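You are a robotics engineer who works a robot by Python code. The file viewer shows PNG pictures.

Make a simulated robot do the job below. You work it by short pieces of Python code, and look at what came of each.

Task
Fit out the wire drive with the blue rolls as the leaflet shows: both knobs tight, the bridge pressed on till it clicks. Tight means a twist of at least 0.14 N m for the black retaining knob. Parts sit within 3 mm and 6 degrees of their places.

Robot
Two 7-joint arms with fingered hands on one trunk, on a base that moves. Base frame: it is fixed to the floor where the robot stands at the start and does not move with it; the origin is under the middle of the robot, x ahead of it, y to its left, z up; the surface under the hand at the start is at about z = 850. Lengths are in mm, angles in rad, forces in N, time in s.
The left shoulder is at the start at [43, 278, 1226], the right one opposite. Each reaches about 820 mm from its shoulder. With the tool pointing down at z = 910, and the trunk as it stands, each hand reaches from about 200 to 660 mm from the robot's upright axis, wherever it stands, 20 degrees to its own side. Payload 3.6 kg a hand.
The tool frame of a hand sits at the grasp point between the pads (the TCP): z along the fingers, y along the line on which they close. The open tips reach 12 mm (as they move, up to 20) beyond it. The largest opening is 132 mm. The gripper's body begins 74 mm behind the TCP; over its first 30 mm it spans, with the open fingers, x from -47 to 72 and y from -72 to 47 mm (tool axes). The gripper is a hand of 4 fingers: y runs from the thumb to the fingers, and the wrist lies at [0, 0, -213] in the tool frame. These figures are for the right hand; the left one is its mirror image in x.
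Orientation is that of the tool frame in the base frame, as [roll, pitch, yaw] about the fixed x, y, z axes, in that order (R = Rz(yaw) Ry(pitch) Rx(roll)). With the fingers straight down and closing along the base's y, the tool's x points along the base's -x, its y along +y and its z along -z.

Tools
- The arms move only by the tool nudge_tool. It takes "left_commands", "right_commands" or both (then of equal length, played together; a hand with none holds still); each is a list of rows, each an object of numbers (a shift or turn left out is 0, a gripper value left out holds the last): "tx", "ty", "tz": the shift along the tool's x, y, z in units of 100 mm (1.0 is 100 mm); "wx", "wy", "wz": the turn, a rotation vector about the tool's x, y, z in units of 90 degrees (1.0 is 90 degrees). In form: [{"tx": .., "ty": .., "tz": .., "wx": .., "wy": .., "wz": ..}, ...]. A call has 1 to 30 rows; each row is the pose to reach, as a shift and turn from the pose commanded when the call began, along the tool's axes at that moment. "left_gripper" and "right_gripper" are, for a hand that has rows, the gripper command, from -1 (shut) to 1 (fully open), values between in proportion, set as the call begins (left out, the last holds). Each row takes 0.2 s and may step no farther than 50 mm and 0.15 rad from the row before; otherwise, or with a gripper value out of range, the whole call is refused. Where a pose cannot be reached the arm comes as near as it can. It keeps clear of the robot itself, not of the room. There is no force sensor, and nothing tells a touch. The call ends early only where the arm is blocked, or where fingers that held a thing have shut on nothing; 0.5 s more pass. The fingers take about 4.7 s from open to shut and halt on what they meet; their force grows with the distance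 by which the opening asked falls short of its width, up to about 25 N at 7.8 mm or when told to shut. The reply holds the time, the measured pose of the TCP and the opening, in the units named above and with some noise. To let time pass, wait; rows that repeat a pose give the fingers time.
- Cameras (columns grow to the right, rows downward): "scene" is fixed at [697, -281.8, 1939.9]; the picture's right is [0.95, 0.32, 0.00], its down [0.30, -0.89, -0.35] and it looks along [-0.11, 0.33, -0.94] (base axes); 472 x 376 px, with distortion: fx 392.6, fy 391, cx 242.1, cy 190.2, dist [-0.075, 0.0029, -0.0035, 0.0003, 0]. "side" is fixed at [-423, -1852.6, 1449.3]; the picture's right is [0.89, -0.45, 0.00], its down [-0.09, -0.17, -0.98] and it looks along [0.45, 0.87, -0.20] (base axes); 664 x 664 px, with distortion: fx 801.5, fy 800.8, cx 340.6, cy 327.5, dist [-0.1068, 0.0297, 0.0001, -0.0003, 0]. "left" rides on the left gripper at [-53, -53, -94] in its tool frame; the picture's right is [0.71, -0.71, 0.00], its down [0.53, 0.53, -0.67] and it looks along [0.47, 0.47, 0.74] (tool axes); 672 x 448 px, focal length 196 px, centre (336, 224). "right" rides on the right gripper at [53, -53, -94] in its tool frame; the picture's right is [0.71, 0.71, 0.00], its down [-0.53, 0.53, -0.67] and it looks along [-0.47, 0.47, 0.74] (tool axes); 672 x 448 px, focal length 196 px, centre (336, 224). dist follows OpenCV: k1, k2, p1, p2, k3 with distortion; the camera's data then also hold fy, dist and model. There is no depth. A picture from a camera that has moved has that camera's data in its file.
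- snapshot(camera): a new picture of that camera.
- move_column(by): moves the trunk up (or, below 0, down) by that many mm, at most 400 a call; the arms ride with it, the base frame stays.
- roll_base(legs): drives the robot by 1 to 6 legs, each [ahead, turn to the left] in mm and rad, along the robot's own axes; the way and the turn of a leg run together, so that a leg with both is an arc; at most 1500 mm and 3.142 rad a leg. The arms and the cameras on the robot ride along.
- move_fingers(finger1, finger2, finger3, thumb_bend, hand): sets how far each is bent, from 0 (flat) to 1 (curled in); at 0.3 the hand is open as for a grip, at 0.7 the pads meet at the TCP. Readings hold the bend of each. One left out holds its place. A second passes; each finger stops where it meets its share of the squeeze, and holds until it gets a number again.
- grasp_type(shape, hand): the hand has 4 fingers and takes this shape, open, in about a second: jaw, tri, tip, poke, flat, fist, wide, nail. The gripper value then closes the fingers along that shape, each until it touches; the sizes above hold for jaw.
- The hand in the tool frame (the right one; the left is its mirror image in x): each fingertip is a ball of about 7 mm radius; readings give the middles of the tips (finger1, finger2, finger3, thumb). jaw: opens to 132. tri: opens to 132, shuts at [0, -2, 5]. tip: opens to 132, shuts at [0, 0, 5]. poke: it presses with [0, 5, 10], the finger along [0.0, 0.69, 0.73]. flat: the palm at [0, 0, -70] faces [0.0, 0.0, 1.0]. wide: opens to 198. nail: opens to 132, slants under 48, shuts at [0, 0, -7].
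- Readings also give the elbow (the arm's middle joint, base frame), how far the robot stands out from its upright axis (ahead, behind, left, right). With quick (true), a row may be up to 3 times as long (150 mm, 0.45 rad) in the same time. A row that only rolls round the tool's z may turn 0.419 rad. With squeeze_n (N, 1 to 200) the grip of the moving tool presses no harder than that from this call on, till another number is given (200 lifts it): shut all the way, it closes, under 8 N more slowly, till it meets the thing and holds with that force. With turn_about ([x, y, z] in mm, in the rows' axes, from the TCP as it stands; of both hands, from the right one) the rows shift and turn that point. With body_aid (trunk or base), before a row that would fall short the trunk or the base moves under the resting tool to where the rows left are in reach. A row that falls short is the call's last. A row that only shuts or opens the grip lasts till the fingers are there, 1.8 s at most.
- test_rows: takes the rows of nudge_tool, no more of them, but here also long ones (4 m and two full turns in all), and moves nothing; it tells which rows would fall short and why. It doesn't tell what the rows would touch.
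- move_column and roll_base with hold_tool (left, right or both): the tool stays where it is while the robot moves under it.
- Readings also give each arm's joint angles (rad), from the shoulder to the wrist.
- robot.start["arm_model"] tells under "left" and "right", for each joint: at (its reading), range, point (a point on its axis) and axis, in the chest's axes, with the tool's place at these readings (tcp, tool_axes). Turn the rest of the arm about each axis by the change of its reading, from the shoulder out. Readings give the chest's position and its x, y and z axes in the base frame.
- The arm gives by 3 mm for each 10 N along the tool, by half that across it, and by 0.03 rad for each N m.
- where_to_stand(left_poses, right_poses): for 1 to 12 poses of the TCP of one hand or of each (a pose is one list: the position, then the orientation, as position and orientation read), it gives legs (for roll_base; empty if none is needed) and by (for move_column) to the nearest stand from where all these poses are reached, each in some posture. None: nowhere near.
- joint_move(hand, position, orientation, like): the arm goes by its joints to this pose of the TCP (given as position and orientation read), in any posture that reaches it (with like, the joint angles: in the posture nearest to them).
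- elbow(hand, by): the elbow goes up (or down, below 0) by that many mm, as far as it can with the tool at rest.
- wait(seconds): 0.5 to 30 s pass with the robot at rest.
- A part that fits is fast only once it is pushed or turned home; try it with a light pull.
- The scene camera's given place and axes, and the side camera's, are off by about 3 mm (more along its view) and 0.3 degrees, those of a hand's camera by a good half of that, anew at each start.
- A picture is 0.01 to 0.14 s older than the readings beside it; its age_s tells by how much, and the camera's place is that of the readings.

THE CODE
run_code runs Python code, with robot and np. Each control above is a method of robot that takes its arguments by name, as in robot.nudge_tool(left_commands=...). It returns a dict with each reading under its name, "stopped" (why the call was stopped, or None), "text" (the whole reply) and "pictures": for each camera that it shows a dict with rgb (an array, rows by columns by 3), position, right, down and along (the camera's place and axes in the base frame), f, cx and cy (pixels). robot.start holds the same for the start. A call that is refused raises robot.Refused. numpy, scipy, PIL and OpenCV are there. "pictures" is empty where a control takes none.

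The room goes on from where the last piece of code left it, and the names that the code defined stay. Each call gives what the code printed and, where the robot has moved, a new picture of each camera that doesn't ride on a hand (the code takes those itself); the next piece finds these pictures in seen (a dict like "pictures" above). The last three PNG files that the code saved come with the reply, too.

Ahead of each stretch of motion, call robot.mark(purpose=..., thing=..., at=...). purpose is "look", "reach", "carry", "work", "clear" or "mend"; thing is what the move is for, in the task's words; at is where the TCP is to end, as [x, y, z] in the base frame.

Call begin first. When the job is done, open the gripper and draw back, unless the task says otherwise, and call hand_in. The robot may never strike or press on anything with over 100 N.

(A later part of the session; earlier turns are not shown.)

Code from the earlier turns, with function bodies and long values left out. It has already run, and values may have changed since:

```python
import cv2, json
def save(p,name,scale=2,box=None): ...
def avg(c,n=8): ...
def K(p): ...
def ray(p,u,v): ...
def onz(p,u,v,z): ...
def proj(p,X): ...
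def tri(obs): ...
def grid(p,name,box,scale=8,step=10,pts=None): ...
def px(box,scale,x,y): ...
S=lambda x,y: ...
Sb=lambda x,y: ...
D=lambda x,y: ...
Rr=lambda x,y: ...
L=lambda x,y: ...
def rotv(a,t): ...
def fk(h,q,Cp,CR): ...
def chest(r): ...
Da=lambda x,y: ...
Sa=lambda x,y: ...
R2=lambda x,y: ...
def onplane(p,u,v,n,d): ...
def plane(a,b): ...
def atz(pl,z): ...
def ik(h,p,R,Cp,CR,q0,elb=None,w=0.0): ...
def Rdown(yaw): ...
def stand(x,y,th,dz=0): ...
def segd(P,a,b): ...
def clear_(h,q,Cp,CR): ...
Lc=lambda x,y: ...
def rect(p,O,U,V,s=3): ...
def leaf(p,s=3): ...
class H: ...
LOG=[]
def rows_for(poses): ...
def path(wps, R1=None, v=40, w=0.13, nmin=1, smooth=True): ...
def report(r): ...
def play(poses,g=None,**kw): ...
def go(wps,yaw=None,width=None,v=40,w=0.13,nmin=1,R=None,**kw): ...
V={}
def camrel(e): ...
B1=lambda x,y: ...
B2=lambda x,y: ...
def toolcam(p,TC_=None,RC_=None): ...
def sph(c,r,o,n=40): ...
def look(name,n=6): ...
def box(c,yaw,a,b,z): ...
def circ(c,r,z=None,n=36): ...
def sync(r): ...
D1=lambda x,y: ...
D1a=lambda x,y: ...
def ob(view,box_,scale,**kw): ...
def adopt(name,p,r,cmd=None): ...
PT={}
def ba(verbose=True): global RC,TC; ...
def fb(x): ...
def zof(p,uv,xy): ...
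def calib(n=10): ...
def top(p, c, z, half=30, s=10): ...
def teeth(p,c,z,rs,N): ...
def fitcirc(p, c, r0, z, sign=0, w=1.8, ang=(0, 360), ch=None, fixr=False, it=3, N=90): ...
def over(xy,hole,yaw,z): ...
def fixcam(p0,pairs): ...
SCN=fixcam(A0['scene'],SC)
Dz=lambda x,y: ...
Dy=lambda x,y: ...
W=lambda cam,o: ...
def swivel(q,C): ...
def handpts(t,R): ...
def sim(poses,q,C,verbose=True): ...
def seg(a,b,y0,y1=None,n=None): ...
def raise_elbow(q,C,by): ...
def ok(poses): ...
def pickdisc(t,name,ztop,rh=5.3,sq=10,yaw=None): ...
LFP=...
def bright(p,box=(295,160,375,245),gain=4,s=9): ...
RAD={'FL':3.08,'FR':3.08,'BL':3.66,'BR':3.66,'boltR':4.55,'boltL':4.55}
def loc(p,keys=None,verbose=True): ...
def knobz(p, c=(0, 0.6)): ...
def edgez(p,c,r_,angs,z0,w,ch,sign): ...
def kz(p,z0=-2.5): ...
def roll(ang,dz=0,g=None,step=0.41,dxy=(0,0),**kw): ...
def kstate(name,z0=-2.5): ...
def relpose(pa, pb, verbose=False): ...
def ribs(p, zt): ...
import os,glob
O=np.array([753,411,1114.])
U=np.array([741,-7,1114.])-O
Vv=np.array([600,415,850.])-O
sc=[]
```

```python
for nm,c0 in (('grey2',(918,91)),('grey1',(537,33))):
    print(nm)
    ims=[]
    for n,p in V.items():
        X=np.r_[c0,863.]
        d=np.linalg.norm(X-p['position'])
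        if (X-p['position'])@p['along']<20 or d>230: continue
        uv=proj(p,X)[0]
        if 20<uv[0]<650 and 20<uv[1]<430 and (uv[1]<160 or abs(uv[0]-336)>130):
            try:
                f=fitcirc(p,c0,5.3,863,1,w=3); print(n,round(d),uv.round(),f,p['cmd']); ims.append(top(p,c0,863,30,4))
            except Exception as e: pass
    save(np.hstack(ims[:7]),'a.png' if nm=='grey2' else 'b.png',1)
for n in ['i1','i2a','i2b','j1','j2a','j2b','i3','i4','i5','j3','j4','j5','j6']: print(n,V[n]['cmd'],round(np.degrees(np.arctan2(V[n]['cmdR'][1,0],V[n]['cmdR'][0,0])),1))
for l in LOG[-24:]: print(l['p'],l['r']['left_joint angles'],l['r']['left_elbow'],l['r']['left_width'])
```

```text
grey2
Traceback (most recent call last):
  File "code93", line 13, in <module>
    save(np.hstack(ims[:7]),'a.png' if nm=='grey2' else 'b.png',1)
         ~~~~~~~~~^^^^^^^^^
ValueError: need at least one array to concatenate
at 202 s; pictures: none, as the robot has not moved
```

```python
for nm,c0,ns in (('grey2',(918,91),['h1','h2','i1','i2a','j1','j2a','k1','k2']),('grey1',(537,33),['b1','b2','b3','b4','m1','m2','m3','k1'])):
    print(nm)
    ims=[]
    for n in ns:
        p=V[n]; X=np.r_[c0,863.]
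        d=np.linalg.norm(X-p['position']); uv=proj(p,X)[0]
        ims.append(top(p,c0,863,30,4))
        try: f=fitcirc(p,c0,5.3,863,1,w=3); print(n,round(d),uv.round(),f,p['cmd'])
        except Exception as e: print(n,'x')
    save(np.hstack(ims),'a.png' if nm=='grey2' else 'b.png',1)
for n in ['i1','i2a','i2b','j1','j2a','j2b','i3','i4','i5','j3','j4','j5','j6']: print(n,V[n]['cmd'],round(np.degrees(np.arctan2(V[n]['cmdR'][1,0],V[n]['cmdR'][0,0])),1))
for l in LOG[-24:]: print(l['p'],l['r']['left_joint angles'],l['r']['left_elbow'],l['r']['left_width'])
S0=dict(SCN); S0['rgb']=robot.start['pictures']['scene']['rgb']
for c0 in [(918,91),(537,33),(435.5,98.2),V['i2a']['cmd'][:2],V['j2a']['cmd'][:2]]:
    print(c0,fitcirc(S0,c0,5.3,863,1,w=4))
```

```text
grey2
numpy/_core/fromnumeric.py:3860: RuntimeWarning: Mean of empty slice.
  return _methods._mean(a, axis=axis, dtype=dtype,
numpy/_core/_methods.py:144: RuntimeWarning: invalid value encountered in scalar divide
  ret = ret.dtype.type(ret / rcount)
h1 250 [-166. 1854.] (array([918.,  91., 863.]), np.float64(5.3), nan, 0) [918. 373. 905.]
h2 226 [104. 904.] (array([918.,  91., 863.]), np.float64(5.3), nan, 0) [918.7 370.  861.4]
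i1 130 [325. -69.] (array([918.,  91., 863.]), np.float64(5.3), nan, 0) [877. 190. 895.]
i2a 99 [ 316. -107.] (array([918.,  91., 863.]), np.float64(5.3), nan, 0) [877.5 188.6 863.5]
j1 179 [238. 200.] (array([919.51,  90.35, 863.  ]), np.float64(5.06), 0.93, 84) [840.5  68.  900. ]
j2a 156 [213. 231.] (array([919.01,  88.91, 863.  ]), np.float64(3.28), 0.62, 81) [839.4  67.7 863.5]
k1 321 [-136.  147.] (array([918.,  91., 863.]), np.float64(5.3), nan, 0) [666.83 -63.16 891.  ]
k2 314 [-207.  157.] (array([918.,  91., 863.]), np.float64(5.3), nan, 0) [665.9 -61.2 871.8]
grey1
b1 x
b2 x
b3 143 [249.  40.] (array([536.43,  32.99, 863.  ]), np.float64(5.51), 0.15, 90) [502. 116. 900.]
b4 119 [226.  34.] (array([534.52,  32.75, 863.  ]), np.float64(5.42), 0.16, 90) [500.7 115.3 880. ]
m1 197 [209. 222.] (array([536.38,  30.14, 863.  ]), np.float64(3.35), 0.28, 90) [431.75  -1.76 892.  ]
m2 185 [197. 239.] (array([534.69,  31.22, 863.  ]), np.float64(4.96), 0.26, 90) [431.8  -2.  873. ]
m3 185 [198. 239.] (array([534.81,  31.22, 863.  ]), np.float64(4.93), 0.15, 90) [431.8  -2.  873. ]
k1 266 [371. 294.] (array([537.83,  31.65, 863.  ]), np.float64(4.62), 0.32, 88) [666.83 -63.16 891.  ]
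i1 [877. 190. 895.] 156.0
i2a [877.5 188.6 863.5] 156.0
i2b [877.5 188.6 863.5] 156.0
j1 [840.5  68.  900. ] 140.0
j2a [839.4  67.7 863.5] 140.0
j2b [839.4  67.7 863.5] 140.0
i3 [ 521.55 -124.75  939.5 ] 156.0
i4 [ 521.73 -124.74  919.  ] 156.0
i5 [ 521.73 -124.74  919.  ] 156.0
j3 [ 521.23 -195.96  939.5 ] 114.0
j4 [ 520.88 -196.66  931.  ] 114.0
j5 [ 520.98 -196.68  918.  ] 114.0
j6 [ 520.98 -196.68  918.  ] 114.0
[877.5 188.6 863.5] [1.148, 1.485, -2.145, 1.412, -1.068, 0.569, -1.133] [748.9, 296.8, 1310.8] 47.7
[877.5 188.6 863.5] [1.148, 1.487, -2.143, 1.412, -1.068, 0.571, -1.133] [745.0, 300.4, 1311.4] 33.6
[ 521.55 -124.75  939.5 ] [1.71, 0.649, -2.107, 1.838, -1.522, 0.773, 0.452] [656.3, 27.8, 1357.9] 34.0
[ 521.73 -124.74  919.  ] [1.67, 0.625, -2.119, 1.805, -1.555, 0.752, 0.461] [653.1, 23.2, 1344.1] 33.9
[ 521.73 -124.74  919.  ] [1.67, 0.625, -2.117, 1.806, -1.555, 0.752, 0.461] [653.9, 24.9, 1342.3] 43.2
[840.5  68.  900. ] [1.309, 1.368, -2.054, 1.501, -1.292, 0.742, -1.018] [752.3, 248.0, 1320.4] 48.8
[839.4  67.7 863.5] [1.239, 1.286, -2.072, 1.424, -1.264, 0.665, -1.033] [751.3, 232.3, 1297.0] 48.8
[839.4  67.7 863.5] [1.237, 1.286, -2.072, 1.422, -1.264, 0.665, -1.035] [751.3, 232.3, 1297.0] 34.2
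[ 521.23 -195.96  939.5 ] [1.635, 0.545, -1.974, 1.532, -1.381, 0.902, -0.501] [639.0, 9.2, 1327.9] 34.0
[ 520.88 -196.66  931.  ] [1.62, 0.529, -1.977, 1.511, -1.388, 0.895, -0.503] [637.8, 4.0, 1324.9] 34.0
[ 520.98 -196.68  918.  ] [1.593, 0.51, -1.983, 1.484, -1.4, 0.883, -0.508] [635.3, 0.9, 1313.2] 33.8
[ 520.98 -196.68  918.  ] [1.593, 0.51, -1.983, 1.484, -1.401, 0.883, -0.506] [635.3, 0.9, 1313.2] 41.2
[666.83 -63.16 891.  ] [1.517, 0.962, -2.166, 1.728, -1.536, 0.695, 0.304] [719.2, 117.2, 1326.4] 41.9
[665.9 -61.2 871.8] [1.475, 0.93, -2.168, 1.695, -1.56, 0.67, 0.318] [721.8, 111.4, 1310.7] 41.9
[665.9 -61.2 871.8] [1.477, 0.93, -2.168, 1.695, -1.56, 0.67, 0.318] [721.8, 111.4, 1310.7] 22.4
[ 522.39 -195.53  945.5 ] [1.768, 0.483, -2.152, 1.534, -1.192, 0.766, 2.773] [613.1, -9.2, 1359.1] 22.6
[ 522.29 -196.08  938.5 ] [1.756, 0.476, -2.155, 1.522, -1.196, 0.759, 2.772] [613.7, -8.0, 1354.5] 22.6
[ 522.39 -196.68  937.3 ] [1.503, 0.574, -1.798, 1.511, -1.515, 1.037, -2.901] [651.2, 16.2, 1296.2] 37.9
[431.75  -1.76 892.  ] [1.255, 0.681, -1.836, 2.239, -2.157, 1.19, 0.613] [684.4, 69.4, 1228.3] 37.9
[431.8  -2.  873. ] [1.216, 0.66, -1.854, 2.194, -2.196, 1.175, 0.602] [679.8, 67.4, 1214.5] 37.9
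[431.8  -2.  873. ] [1.216, 0.66, -1.854, 2.194, -2.196, 1.175, 0.602] [679.8, 67.4, 1214.5] 20.8
[ 522.91 -123.84  947.  ] [1.524, 0.761, -1.829, 1.869, -1.656, 1.021, 2.747] [685.6, 58.9, 1317.6] 20.8
[ 522.91 -123.84  940.5 ] [1.513, 0.752, -1.831, 1.857, -1.663, 1.014, 2.742] [685.6, 59.9, 1311.3] 20.8
[ 522.61 -123.84  938.  ] [1.597, 0.712, -1.958, 1.845, -1.606, 0.906, -2.69] [675.3, 45.8, 1329.1] 38.1
(918, 91) (array([917.08,  91.63, 863.  ]), np.float64(4.8), 0.19, 90)
(537, 33) (array([537.2 ,  33.16, 863.  ]), np.float64(5.34), 0.19, 90)
(435.5, 98.2) (array([435.74,  98.86, 863.  ]), np.float64(5.54), 0.18, 90)
[877.5 188.6] (array([876.93, 191.77, 863.  ]), np.float64(4.52), 0.12, 90)
[839.4  67.7] (array([840.08,  69.85, 863.  ]), np.float64(4.74), 0.02, 90)
at 202 s; pictures: a.png, b.png
```

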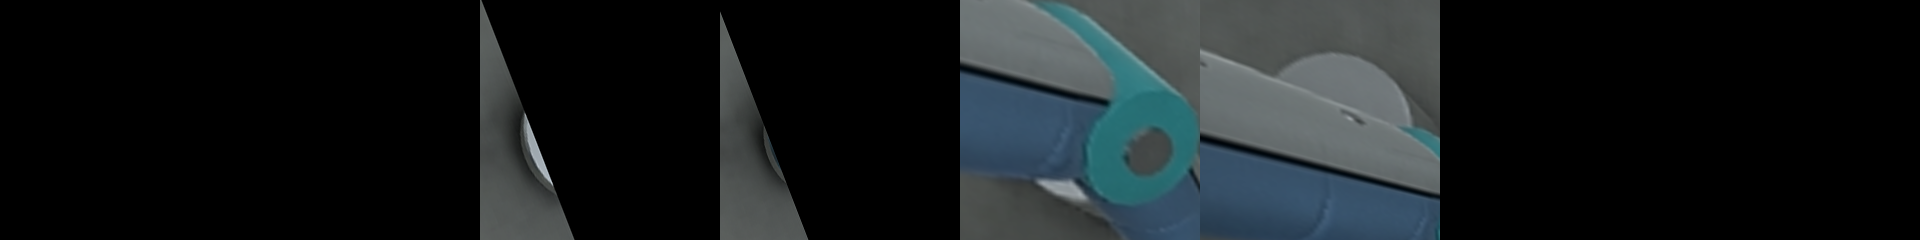

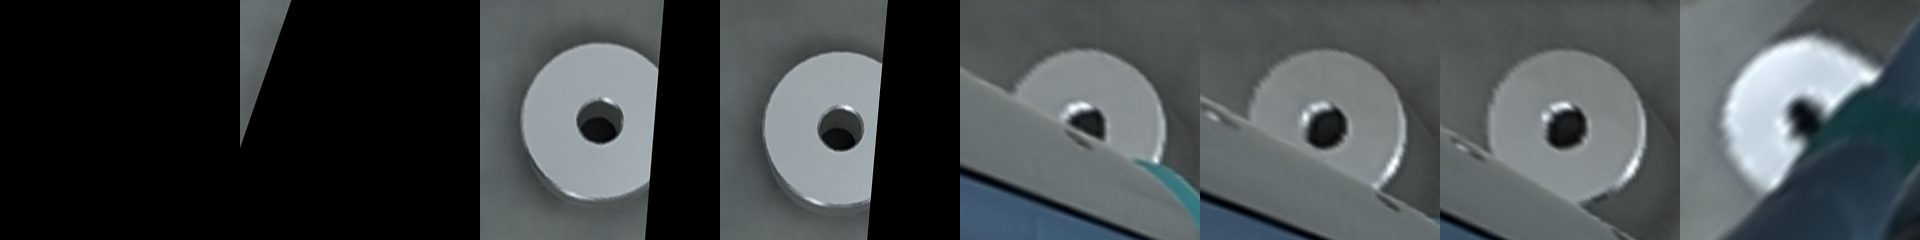

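```python
q=H.r['left_joint angles']; C=chest(H.r)
P=path([(522.6,-123.8,972),(835,-118,965),(917,20,940),(917,89.5,897)],Rdown(np.radians(138)),v=42,w=0.135)
print(len(P),ok(P))
q1=sim(P,q,C)
q2=sim(seg(P[-1][0],(917,89.5,864),138),q1,C)
q3=sim(seg((917,89.5,864),(917,60,930),138)+seg((917,60,930),(835,-118,975),138)+seg((835,-118,975),(563,-196,965),138,135)+seg((563,-196,965),(563,-196,935),135),q2,C,False)
for y in (45,135,90):
    print(y); q4=sim(seg((563,-196,935),(563,-196,965),135)+seg((563,-196,965),(525,0,950),135,y)+seg((525,0,950),(535.5,32,900),y)+seg((535.5,32,900),(535.5,32,864),y),q3,C,False)
```

```text
25 True
[ 523. -124.  955.] [ 1.62  0.74 -1.95  1.87 -1.58  0.92 -2.62] e0.0 arm 156 hand 115 [ 677.   49. 1342.] 32
[ 535. -124.  967.] [ 1.64  0.78 -1.94  1.88 -1.55  0.94 -2.57] e0.0 arm 158 hand 112 [ 683.   58. 1350.] 32
[ 554. -123.  970.] [ 1.64  0.82 -1.94  1.86 -1.53  0.94 -2.54] e0.0 arm 149 hand 101 [ 690.   68. 1352.] 32
[ 575. -123.  970.] [ 1.63  0.85 -1.95  1.83 -1.51  0.94 -2.51] e0.0 arm 139 hand 89 [ 697.   78. 1353.] 33
[ 597. -122.  970.] [ 1.62  0.89 -1.95  1.8  -1.49  0.94 -2.48] e0.0 arm 127 hand 78 [ 703.   87. 1352.] 33
[ 619. -122.  970.] [ 1.61  0.92 -1.96  1.75 -1.46  0.94 -2.45] e0.0 arm 115 hand 69 [ 708.   96. 1351.] 33
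[ 643. -122.  969.] [ 1.59  0.95 -1.96  1.71 -1.43  0.94 -2.42] e0.0 arm 103 hand 62 [ 713.  105. 1349.] 34
[ 668. -121.  969.] [ 1.58  0.97 -1.96  1.65 -1.39  0.94 -2.39] e0.0 arm 92 hand 58 [ 717.  112. 1347.] 34
[ 693. -121.  968.] [ 1.56  0.99 -1.96  1.58 -1.36  0.95 -2.36] e0.0 arm 82 hand 57 [ 720.  117. 1344.] 34
[ 718. -120.  968.] [ 1.54  1.   -1.96  1.5  -1.32  0.96 -2.33] e0.0 arm 75 hand 56 [ 722.  122. 1340.] 35
[ 744. -120.  967.] [ 1.52  1.   -1.95  1.42 -1.27  0.97 -2.31] e0.0 arm 71 hand 55 [ 724.  124. 1335.] 35
[ 770. -119.  966.] [ 1.5   1.   -1.94  1.32 -1.23  0.99 -2.28] e0.0 arm 71 hand 58 [ 725.  125. 1329.] 36
[ 796. -117.  966.] [ 1.47  0.99 -1.94  1.22 -1.18  1.01 -2.26] e0.0 arm 73 hand 65 [ 725.  124. 1322.] 36
[ 821. -111.  964.] [ 1.45  0.99 -1.93  1.12 -1.14  1.03 -2.23] e0.0 arm 76 hand 74 [ 726.  125. 1314.] 37
[842. -97. 961.] [ 1.43  1.01 -1.93  1.07 -1.12  1.03 -2.18] e0.0 arm 78 hand 77 [ 729.  132. 1310.] 37
[858. -77. 958.] [ 1.41  1.04 -1.94  1.06 -1.1   1.02 -2.11] e0.0 arm 81 hand 79 [ 733.  144. 1310.] 39
[872. -56. 954.] [ 1.39  1.08 -1.96  1.07 -1.08  1.   -2.03] e0.0 arm 86 hand 82 [ 737.  157. 1310.] 40
[884. -35. 950.] [ 1.38  1.12 -1.97  1.07 -1.07  0.99 -1.96] e0.0 arm 91 hand 88 [ 741.  169. 1309.] 41
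[896. -15. 946.] [ 1.36  1.15 -1.98  1.07 -1.05  0.97 -1.89] e0.0 arm 94 hand 97 [ 743.  180. 1309.] 42
[905.   5. 941.] [ 1.34  1.18 -1.99  1.06 -1.03  0.96 -1.82] e0.0 arm 96 hand 106 [ 746.  191. 1307.] 43
[913.  24. 934.] [ 1.32  1.21 -2.    1.06 -1.01  0.93 -1.76] e0.0 arm 95 hand 113 [ 747.  201. 1306.] 45
[916.  43. 925.] [ 1.29  1.24 -2.02  1.08 -1.    0.9  -1.68] e0.0 arm 93 hand 116 [ 749.  211. 1304.] 46
[917.  60. 915.] [ 1.27  1.26 -2.03  1.1  -0.99  0.87 -1.61] e0.0 arm 89 hand 116 [ 750.  220. 1302.] 48
[917.  75. 906.] [ 1.25  1.28 -2.05  1.11 -0.98  0.84 -1.54] e0.0 arm 84 hand 116 [ 750.  228. 1300.] 49
[917.  90. 897.] [ 1.23  1.29 -2.06  1.12 -0.96  0.8  -1.48] e0.0 arm 80 hand 115 [ 751.  234. 1298.] 51
[917.  90. 864.] [ 1.14  1.22 -2.03  1.03 -0.92  0.77 -1.52] e0.0 arm 60 hand 119 [ 749.  223. 1271.] 53
  min arm 79 hand 75 err 0.0 end [ 1.7   0.54 -2.15  1.46 -1.18  0.78 -0.32] [ 633.    5. 1344.] 46 arm 169
45
  min arm 104 hand 10 err 0.0 end [ 1.54  0.79 -2.36  2.19 -2.3   0.68 -0.91] [ 698.   74. 1312.] 49 arm 104
135
  min arm 103 hand 10 err 0.0 end [ 1.53  0.8  -2.35  2.19 -2.29  0.69  0.65] [ 700.   77. 1311.] 48 arm 103
90
  min arm 103 hand 10 err 0.0 end [ 1.53  0.8  -2.35  2.19 -2.29  0.69 -0.13] [ 700.   76. 1311.] 48 arm 103
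at 202 s; pictures: scene, side
```

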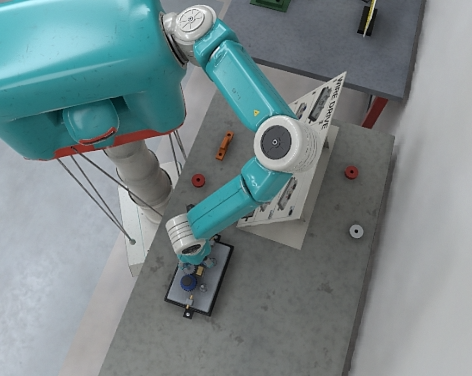

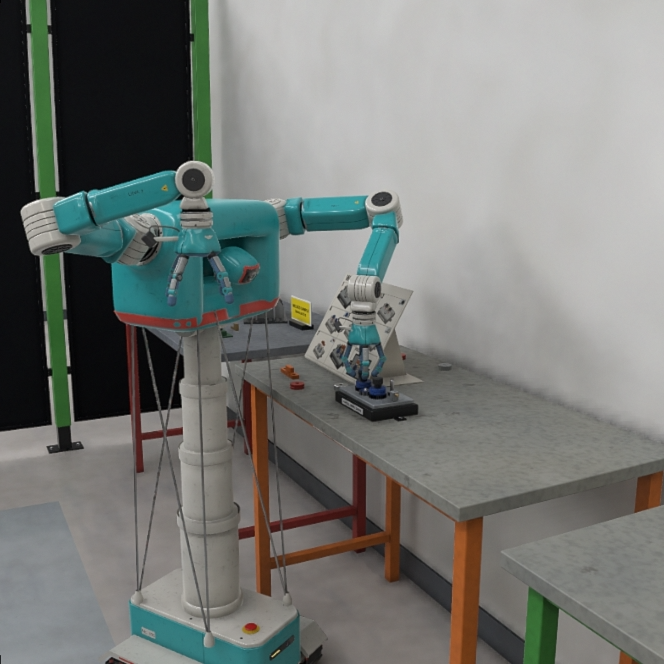

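```python
robot.mark(purpose='reach',thing='grey roll (far)',at=[917,89.5,864])
P=path([(522.6,-123.8,977),(835,-118,965),(917,20,940),(917,89.5,895)],Rdown(np.radians(135)),v=42,w=0.138)
r=play(P,g=49/66-1)
p=look('n1'); f=fitcirc(p,(917,89.5),5.4,863,1,w=3); print(f, fitcirc(toolcam(p),[0,0],5.4,895-863,1,w=3))
save(p['rgb'],'a.png',2); save(top(p,(917,89.5),863),'b.png',1)
```

```text
t 207.0 stop None cmd [917.   89.5 895. ] pos [918.1, 90.3, 893.7] [-3.142, 0.002, 2.356] w 49.9 q [1.227, 1.295, -2.054, 1.126, -0.969, 0.805, -1.531] elb [753.4, 235.8, 1297.2] chest z 1284.6
n1 tcp by cam [917.38  90.19 893.75] -cmd [ 0.38  0.69 -1.25] read-cmd [ 1.1  0.8 -1.3] rot err deg [-0.04 -0.06  0.09] [-0.06 -0.1  -0.01]
(array([917.04,  88.31, 863.  ]), np.float64(5.23), 0.14, 90) (array([-0.53, -1.06, 32.  ]), np.float64(5.28), 0.12, 90)
at 207 s; pictures: scene, side, a.png, b.png
```

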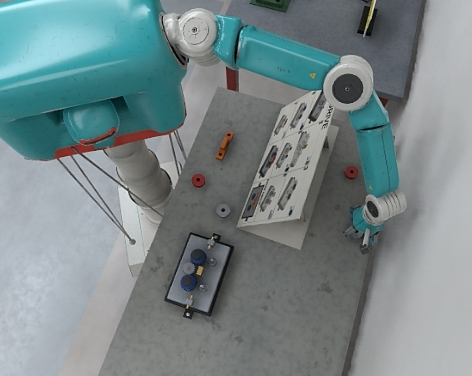

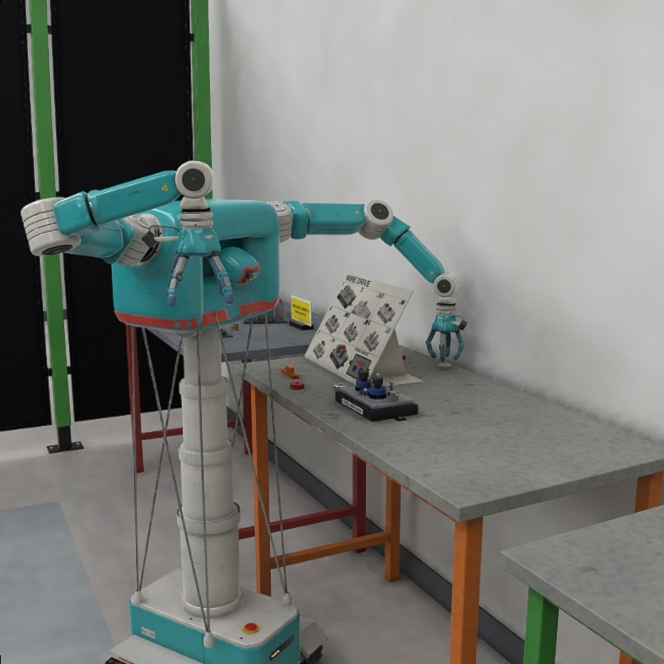

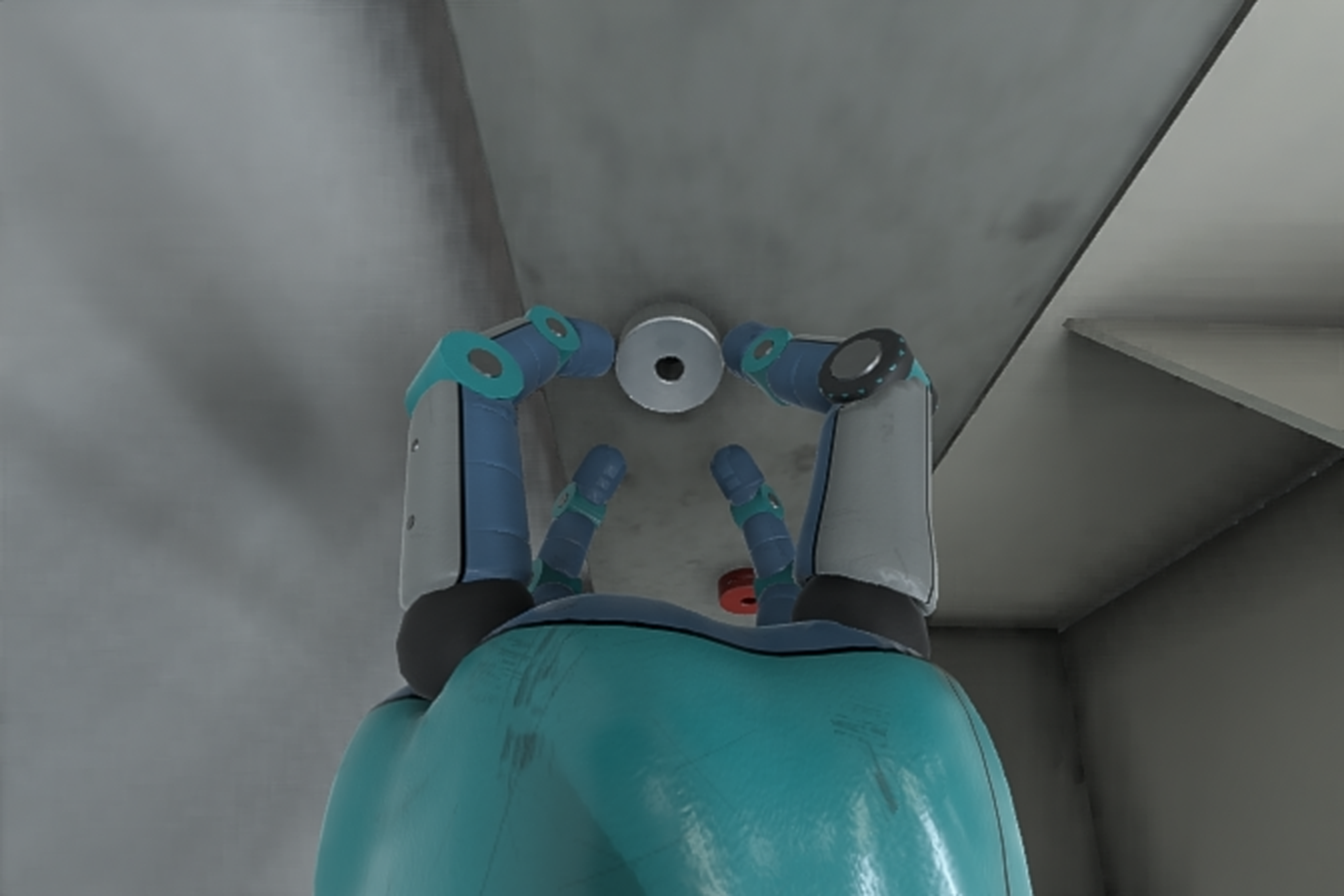

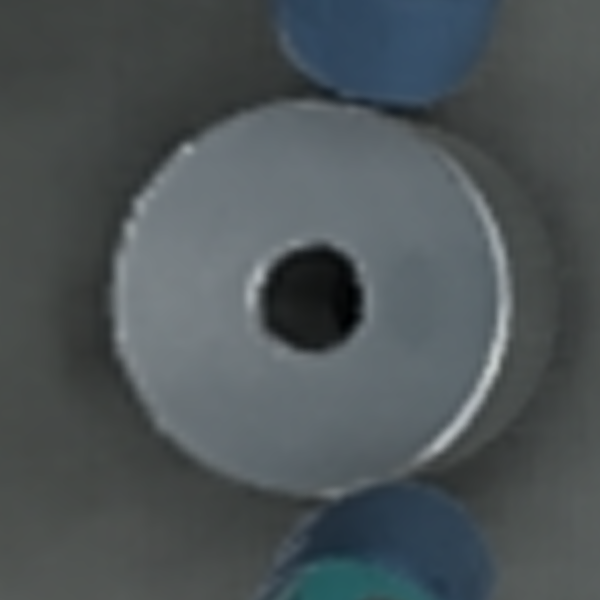

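```python
c=pickdisc(np.array([916.7,88.2,864.7]),'n2',863.5,rh=5.3,sq=10)
p=V.get('n2b',V['n2a']); T=toolcam(p)
for z in (0,1,2): print(z,fitcirc(T,[0,0.5],19.5,z,-1,w=2),fitcirc(T,[0,0.5],5.3,z,1,w=2))
save(rect(T,[-30,-30,1],[60,0,0],[0,60,0],12),'b.png',1)
```

```text
t 208.0 stop None cmd [916.7  88.2 864.7] pos [917.1, 88.6, 864.5] [-3.142, 0.002, 2.356] w 49.9 q [1.147, 1.229, -2.023, 1.04, -0.937, 0.777, -1.564] elb [751.0, 227.2, 1269.6] chest z 1284.6
n2a tcp by cam [916.62  88.63 863.  ] -cmd [-0.08  0.43 -1.7 ] read-cmd [ 0.4  0.4 -0.2] rot err deg [-0.08 -0.03  0.02] [-0.06 -0.1  -0.01]
open (array([ 0.06, -0.09,  1.2 ]), np.float64(5.33), 0.12, 90) arm clear 61.66228818838104
t 209.3 stop None cmd [916.7  88.2 864.7] pos [916.8, 88.6, 864.4] [-3.142, 0.002, 2.356] w 36.3 q [1.147, 1.229, -2.023, 1.042, -0.939, 0.775, -1.564] elb [751.0, 227.2, 1269.6] chest z 1284.6
[[-24.0, -0.3, 4.4], [0.0, 23.7, 4.9], [22.6, 0.6, 5.1], [-1.0, -24.6, 4.8]]
n2b tcp by cam [916.29  88.5  862.78] -cmd [-0.41  0.3  -1.92] read-cmd [ 0.1  0.4 -0.3] rot err deg [-0.09 -0.05 -0.01] [-0.06 -0.1  -0.01]
shut (array([-0.1 ,  0.26,  1.2 ]), np.float64(5.34), 0.12, 90)
0 (array([-0.74, -0.35,  0.  ]), np.float64(19.8), 0.1, 90) (array([-0.77, -0.41,  0.  ]), np.float64(5.27), 0.11, 90)
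1 (array([-0.18,  0.21,  1.  ]), np.float64(20.01), 0.1, 90) (array([-0.21,  0.15,  1.  ]), np.float64(5.33), 0.1, 90)
2 (array([0.36, 0.79, 2.  ]), np.float64(20.22), 0.1, 90) (array([0.34, 0.72, 2.  ]), np.float64(5.38), 0.11, 90)
at 209 s; pictures: scene, side, a.png, b.png
```

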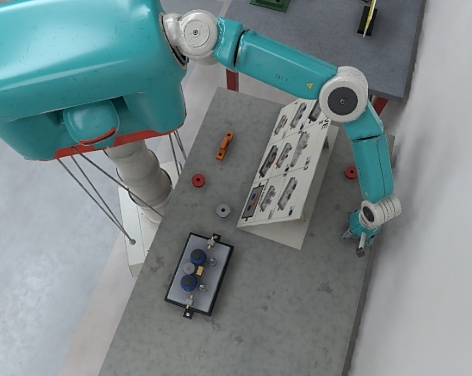

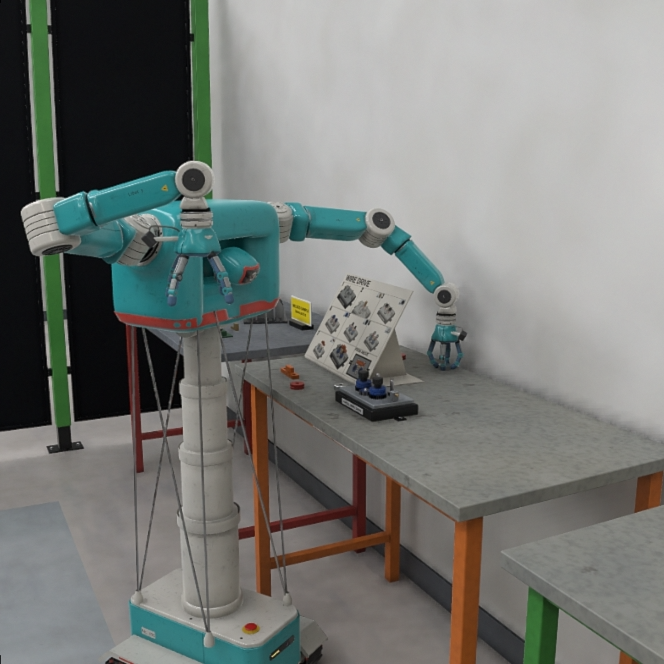

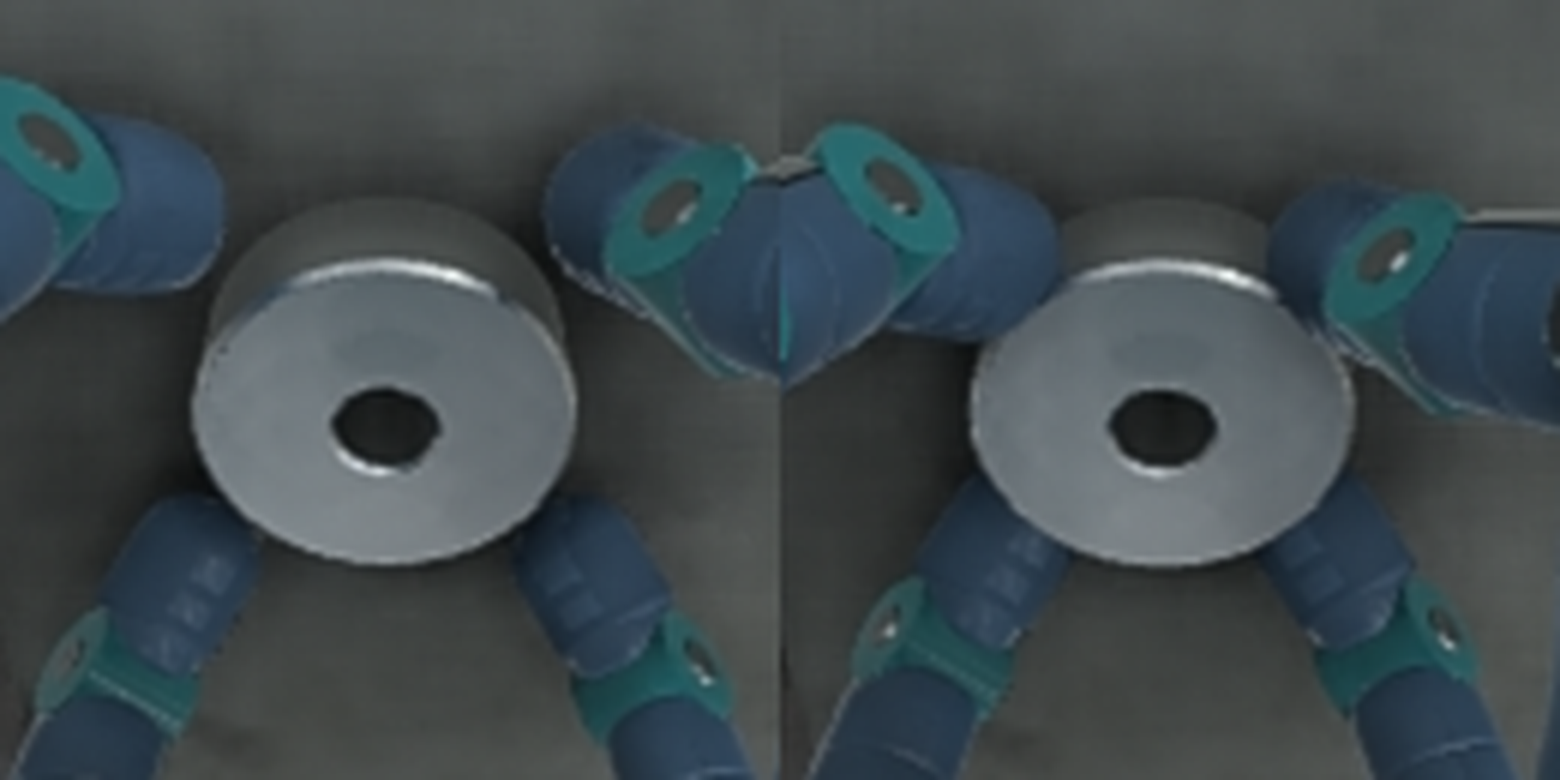

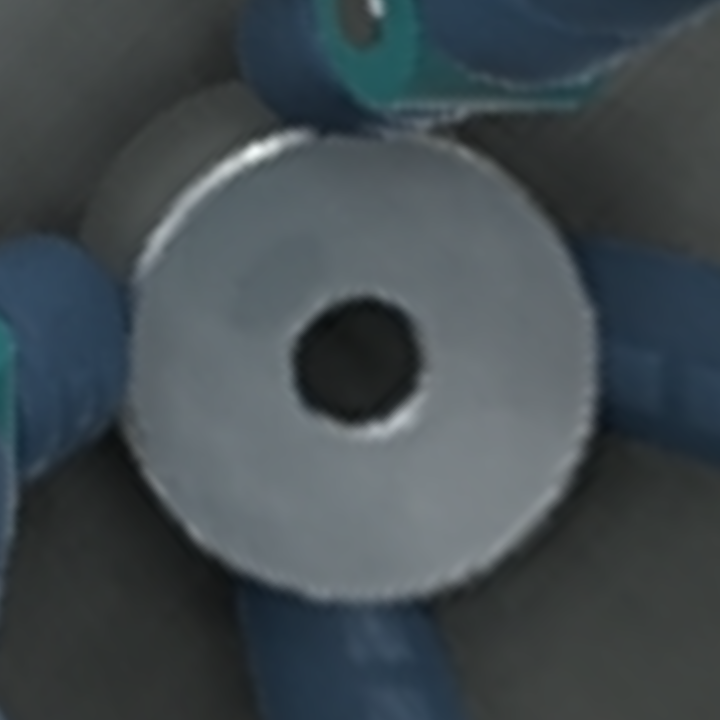

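```python
GH=np.array([-0.2,0.2])
t=over(PT['BR'],GH,139,945.5)
P=path([(916.7,88.2,900),(905,10,940),(825,-125,965),(t[0]+8,t[1],968),(t[0],t[1],958),t],Rdown(np.radians(139)),v=40)
print(len(P),ok(P)); sim(P,H.r['left_joint angles'],chest(H.r),False); print([a.round().tolist() for a,_ in P[-5:]])
robot.mark(purpose='carry',thing='grey roll (far) to the right back pin',at=[t[0],t[1],935])
r=play(P)
p=look('n3',8); loc(p); T=toolcam(p); print(fitcirc(T,[0,0.5],19.5,1,-1,w=2),fitcirc(T,[0,0.5],5.3,1,1,w=2))
print('pin in tool',p['Rtb'].T@(PT['BR']-p['ptb']))
save(p['rgb'],'a.png',2)
```

```text
17 True
  min arm 74 hand 74 err 0.0 end [ 1.73  0.54 -2.15  1.47 -1.16  0.79 -0.26] [ 631.    7. 1353.] 47 arm 175
[[659.0, -171.0, 967.0], [628.0, -180.0, 967.0], [599.0, -188.0, 967.0], [572.0, -195.0, 965.0], [563.0, -196.0, 946.0]]
t 213.2 stop None cmd [ 562.59 -196.14  945.5 ] pos [562.1, -197.0, 945.6] [-3.14, -0.005, 2.426] w 36.3 q [1.738, 0.545, -2.168, 1.478, -1.14, 0.777, -0.269] elb [632.3, 5.3, 1356.2] chest z 1285.5
n3 tcp by cam [ 562.42 -195.34  946.3 ] -cmd [-0.17  0.8   0.8 ] read-cmd [-0.49 -0.86  0.1 ] rot err deg [0.05 0.32 0.02] [ 0.12  0.28 -0.  ]
loc ['boltR'] [ 562.89 -196.17  945.73] -cmd [ 0.3  -0.03  0.23] res [-0.1 -0. ]
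(array([-0.22,  0.15,  1.  ]), np.float64(20.02), 0.11, 81) (array([-0.26,  0.18,  1.  ]), np.float64(5.32), 0.09, 90)
pin in tool [-0.05  0.07 18.65]
at 213 s; pictures: scene, side, a.png
```

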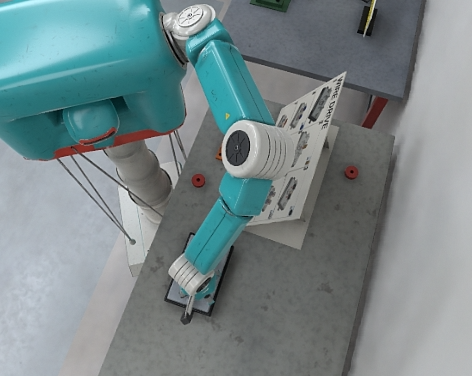

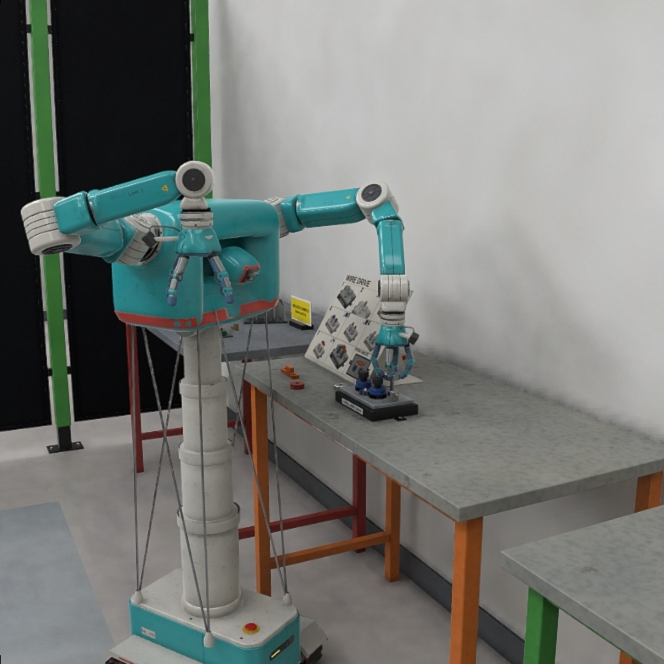

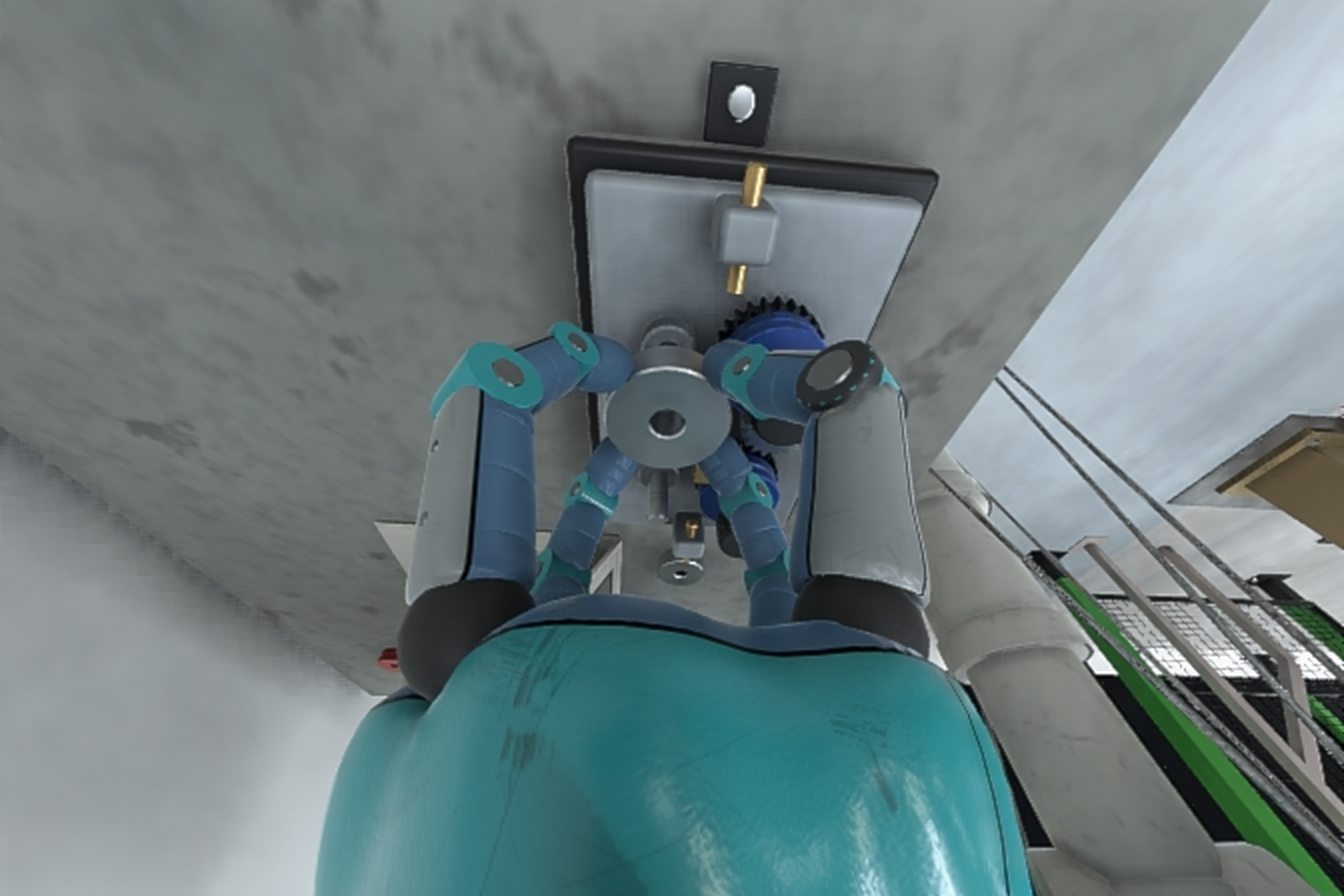

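```python
def overlay(p,curves,box,s,file):
    u0,v0,u1,v1=box
    im=cv2.resize(np.ascontiguousarray(p['rgb'][v0:v1,u0:u1]),None,fx=s,fy=s,interpolation=cv2.INTER_CUBIC)
    im=np.clip(im.astype(float)*1.3,0,255).astype(np.uint8)
    for X in curves:
        for u,v in proj(p,np.array(X,float)):
            cv2.circle(im,(int((u-u0+.5)*s),int((v-v0+.5)*s)),1,(255,0,0),-1)
    save(im,file,1)
cir=lambda c,r,z,n=24:np.array([[c[0]+r*np.cos(a),c[1]+r*np.sin(a),z] for a in np.linspace(0,2*np.pi,n,endpoint=False)])
print(RAD)
overlay(p,[cir(PT['BL'],RAD['BL'],927),cir(PT['BR'],12,898,40),cir(PT['BR'],5,898),cir(PT['BL'],12,898,40)],(280,140,400,300),8,'a.png')
```

```text
{'FL': 3.08, 'FR': 3.08, 'BL': 3.66, 'BR': 3.66, 'boltR': 4.55, 'boltL': 4.55}
at 213 s; pictures: a.png
```

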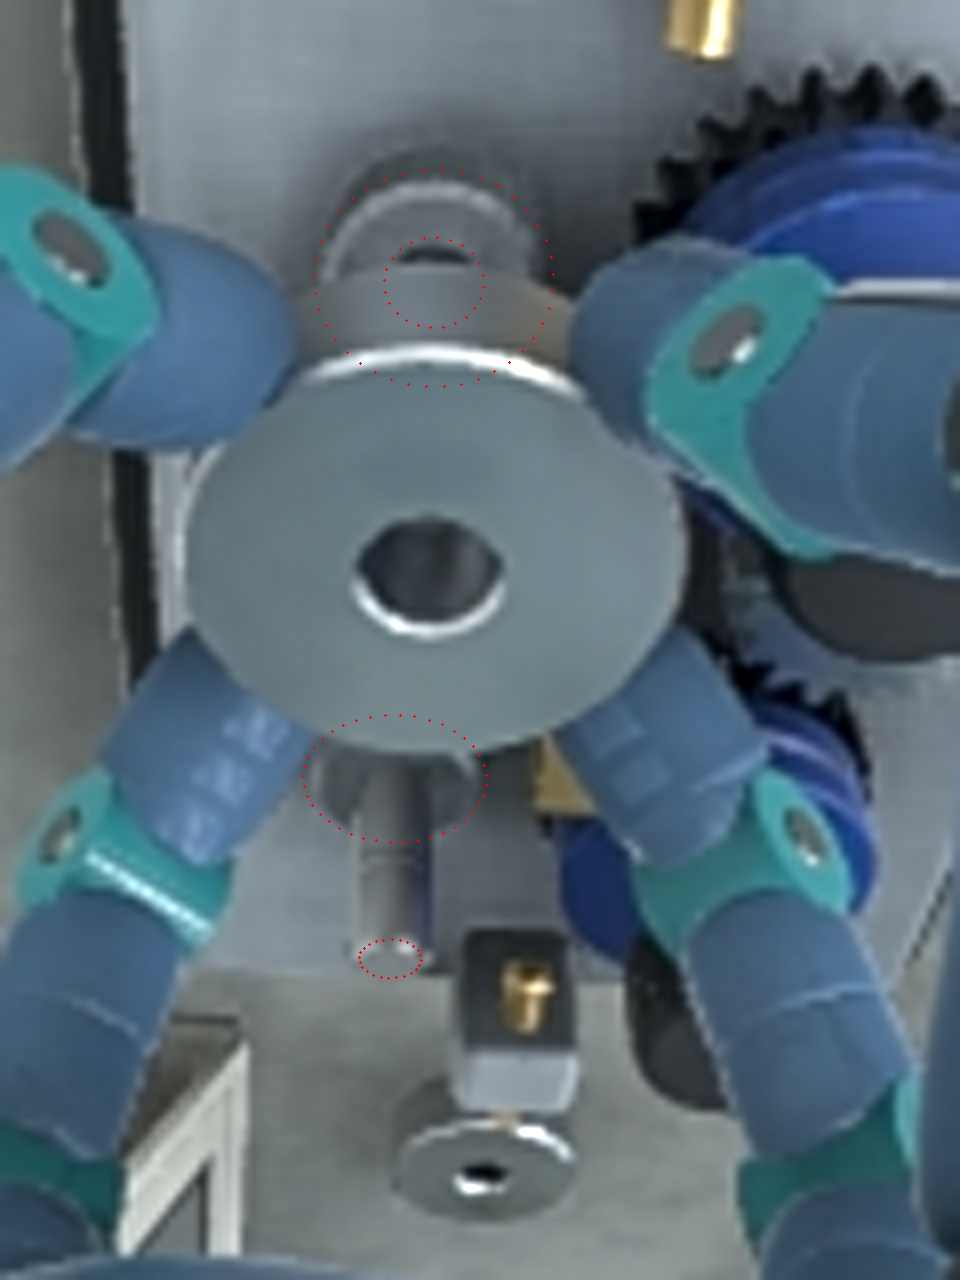

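```python
r=go(np.r_[H.p[:2]+[-0.1,0],935.0],v=5)
p=look('n4',8); loc(p); T=toolcam(p); print(fitcirc(T,[0,0.5],19.5,1,-1,w=2),fitcirc(T,[0,0.5],5.3,1,1,w=2),r['left_fingertips'])
print('pin in tool',p['Rtb'].T@(PT['BR']-p['ptb']))
save(np.hstack([V['n3']['rgb'][140:290,260:410],p['rgb'][140:290,260:410]]),'a.png',5)
```

```text
t 214.2 stop None cmd [ 562.49 -196.14  935.  ] pos [562.8, -196.1, 934.9] [-3.14, -0.005, 2.426] w 36.3 q [1.716, 0.529, -2.173, 1.459, -1.148, 0.766, -0.269] elb [631.1, 2.8, 1349.1] chest z 1285.5
n4 tcp by cam [ 561.26 -195.62  933.51] -cmd [-1.23  0.53 -1.49] read-cmd [ 0.31  0.04 -0.1 ] rot err deg [0.07 0.2  0.06] [ 0.12  0.28 -0.  ]
loc ['boltR'] [ 562.23 -196.28  934.46] -cmd [-0.26 -0.14 -0.54] res [-0. -0.]
(array([-0.27,  0.25,  1.  ]), np.float64(20.01), 0.12, 81) (array([-0.3 ,  0.12,  1.  ]), np.float64(5.32), 0.1, 90) [[-24.0, -0.3, 4.4], [0.0, 23.7, 4.9], [22.6, 0.6, 5.1], [-1.0, -24.6, 4.8]]
pin in tool [-0.41  0.56  7.38]
at 214 s; pictures: scene, side, a.png
```

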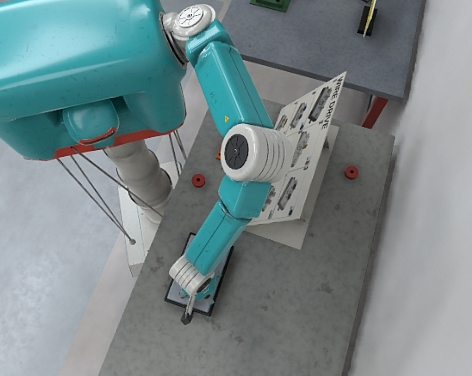

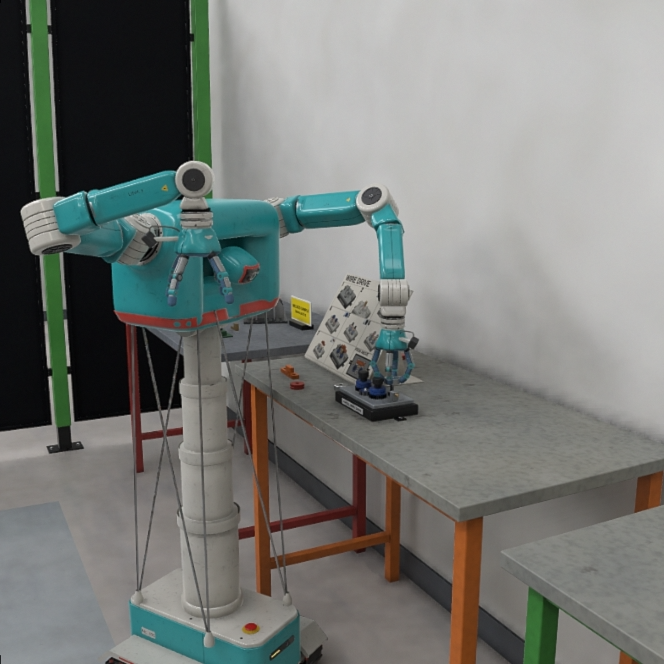

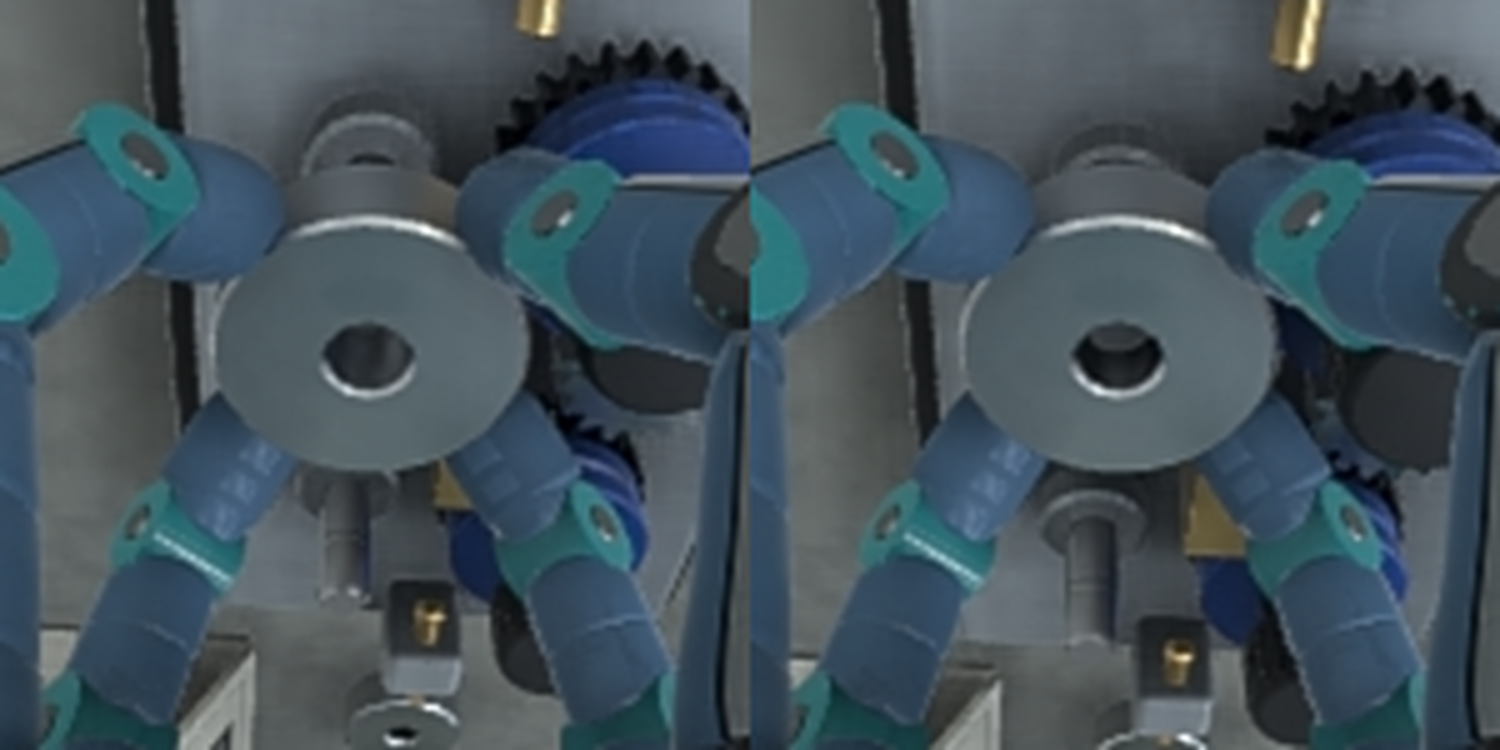

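```python
robot.mark(purpose='clear',thing='grey roll on the right back pin',at=H.p.tolist())
r=play([(H.p,H.R)],g=43/66-1)
p=look('n5',8); loc(p)
for z in (910,912,914): print(z,fitcirc(p,PT['BR'],20,z,-1,w=2,ang=(220,330),fixr=True))
overlay(p,[cir(PT['BR'],RAD['BL'],927),cir(PT['BR'],20,912,60)],(260,130,410,290),6,'a.png')
```

```text
t 215.3 stop None cmd [ 562.49 -196.14  935.  ] pos [562.0, -196.1, 934.6] [-3.14, -0.005, 2.426] w 42.6 q [1.717, 0.531, -2.171, 1.461, -1.148, 0.766, -0.269] elb [631.1, 2.8, 1349.1] chest z 1285.5
n5 tcp by cam [ 561.47 -196.83  935.9 ] -cmd [-1.02 -0.69  0.9 ] read-cmd [-0.49  0.04 -0.4 ] rot err deg [ 0.06  0.28 -0.04] [ 0.12  0.28 -0.  ]
loc ['boltR'] [ 561.96 -196.33  935.17] -cmd [-0.53 -0.19  0.17] res [0. 0.]
910 (array([ 562.6 , -195.22,  910.  ]), 20, 0.09, 83)
912 (array([ 562.67, -196.14,  912.  ]), 20, 0.0, 81)
914 (array([ 562.73, -197.05,  914.  ]), 20, 0.0, 80)
at 215 s; pictures: scene, side, a.png
```

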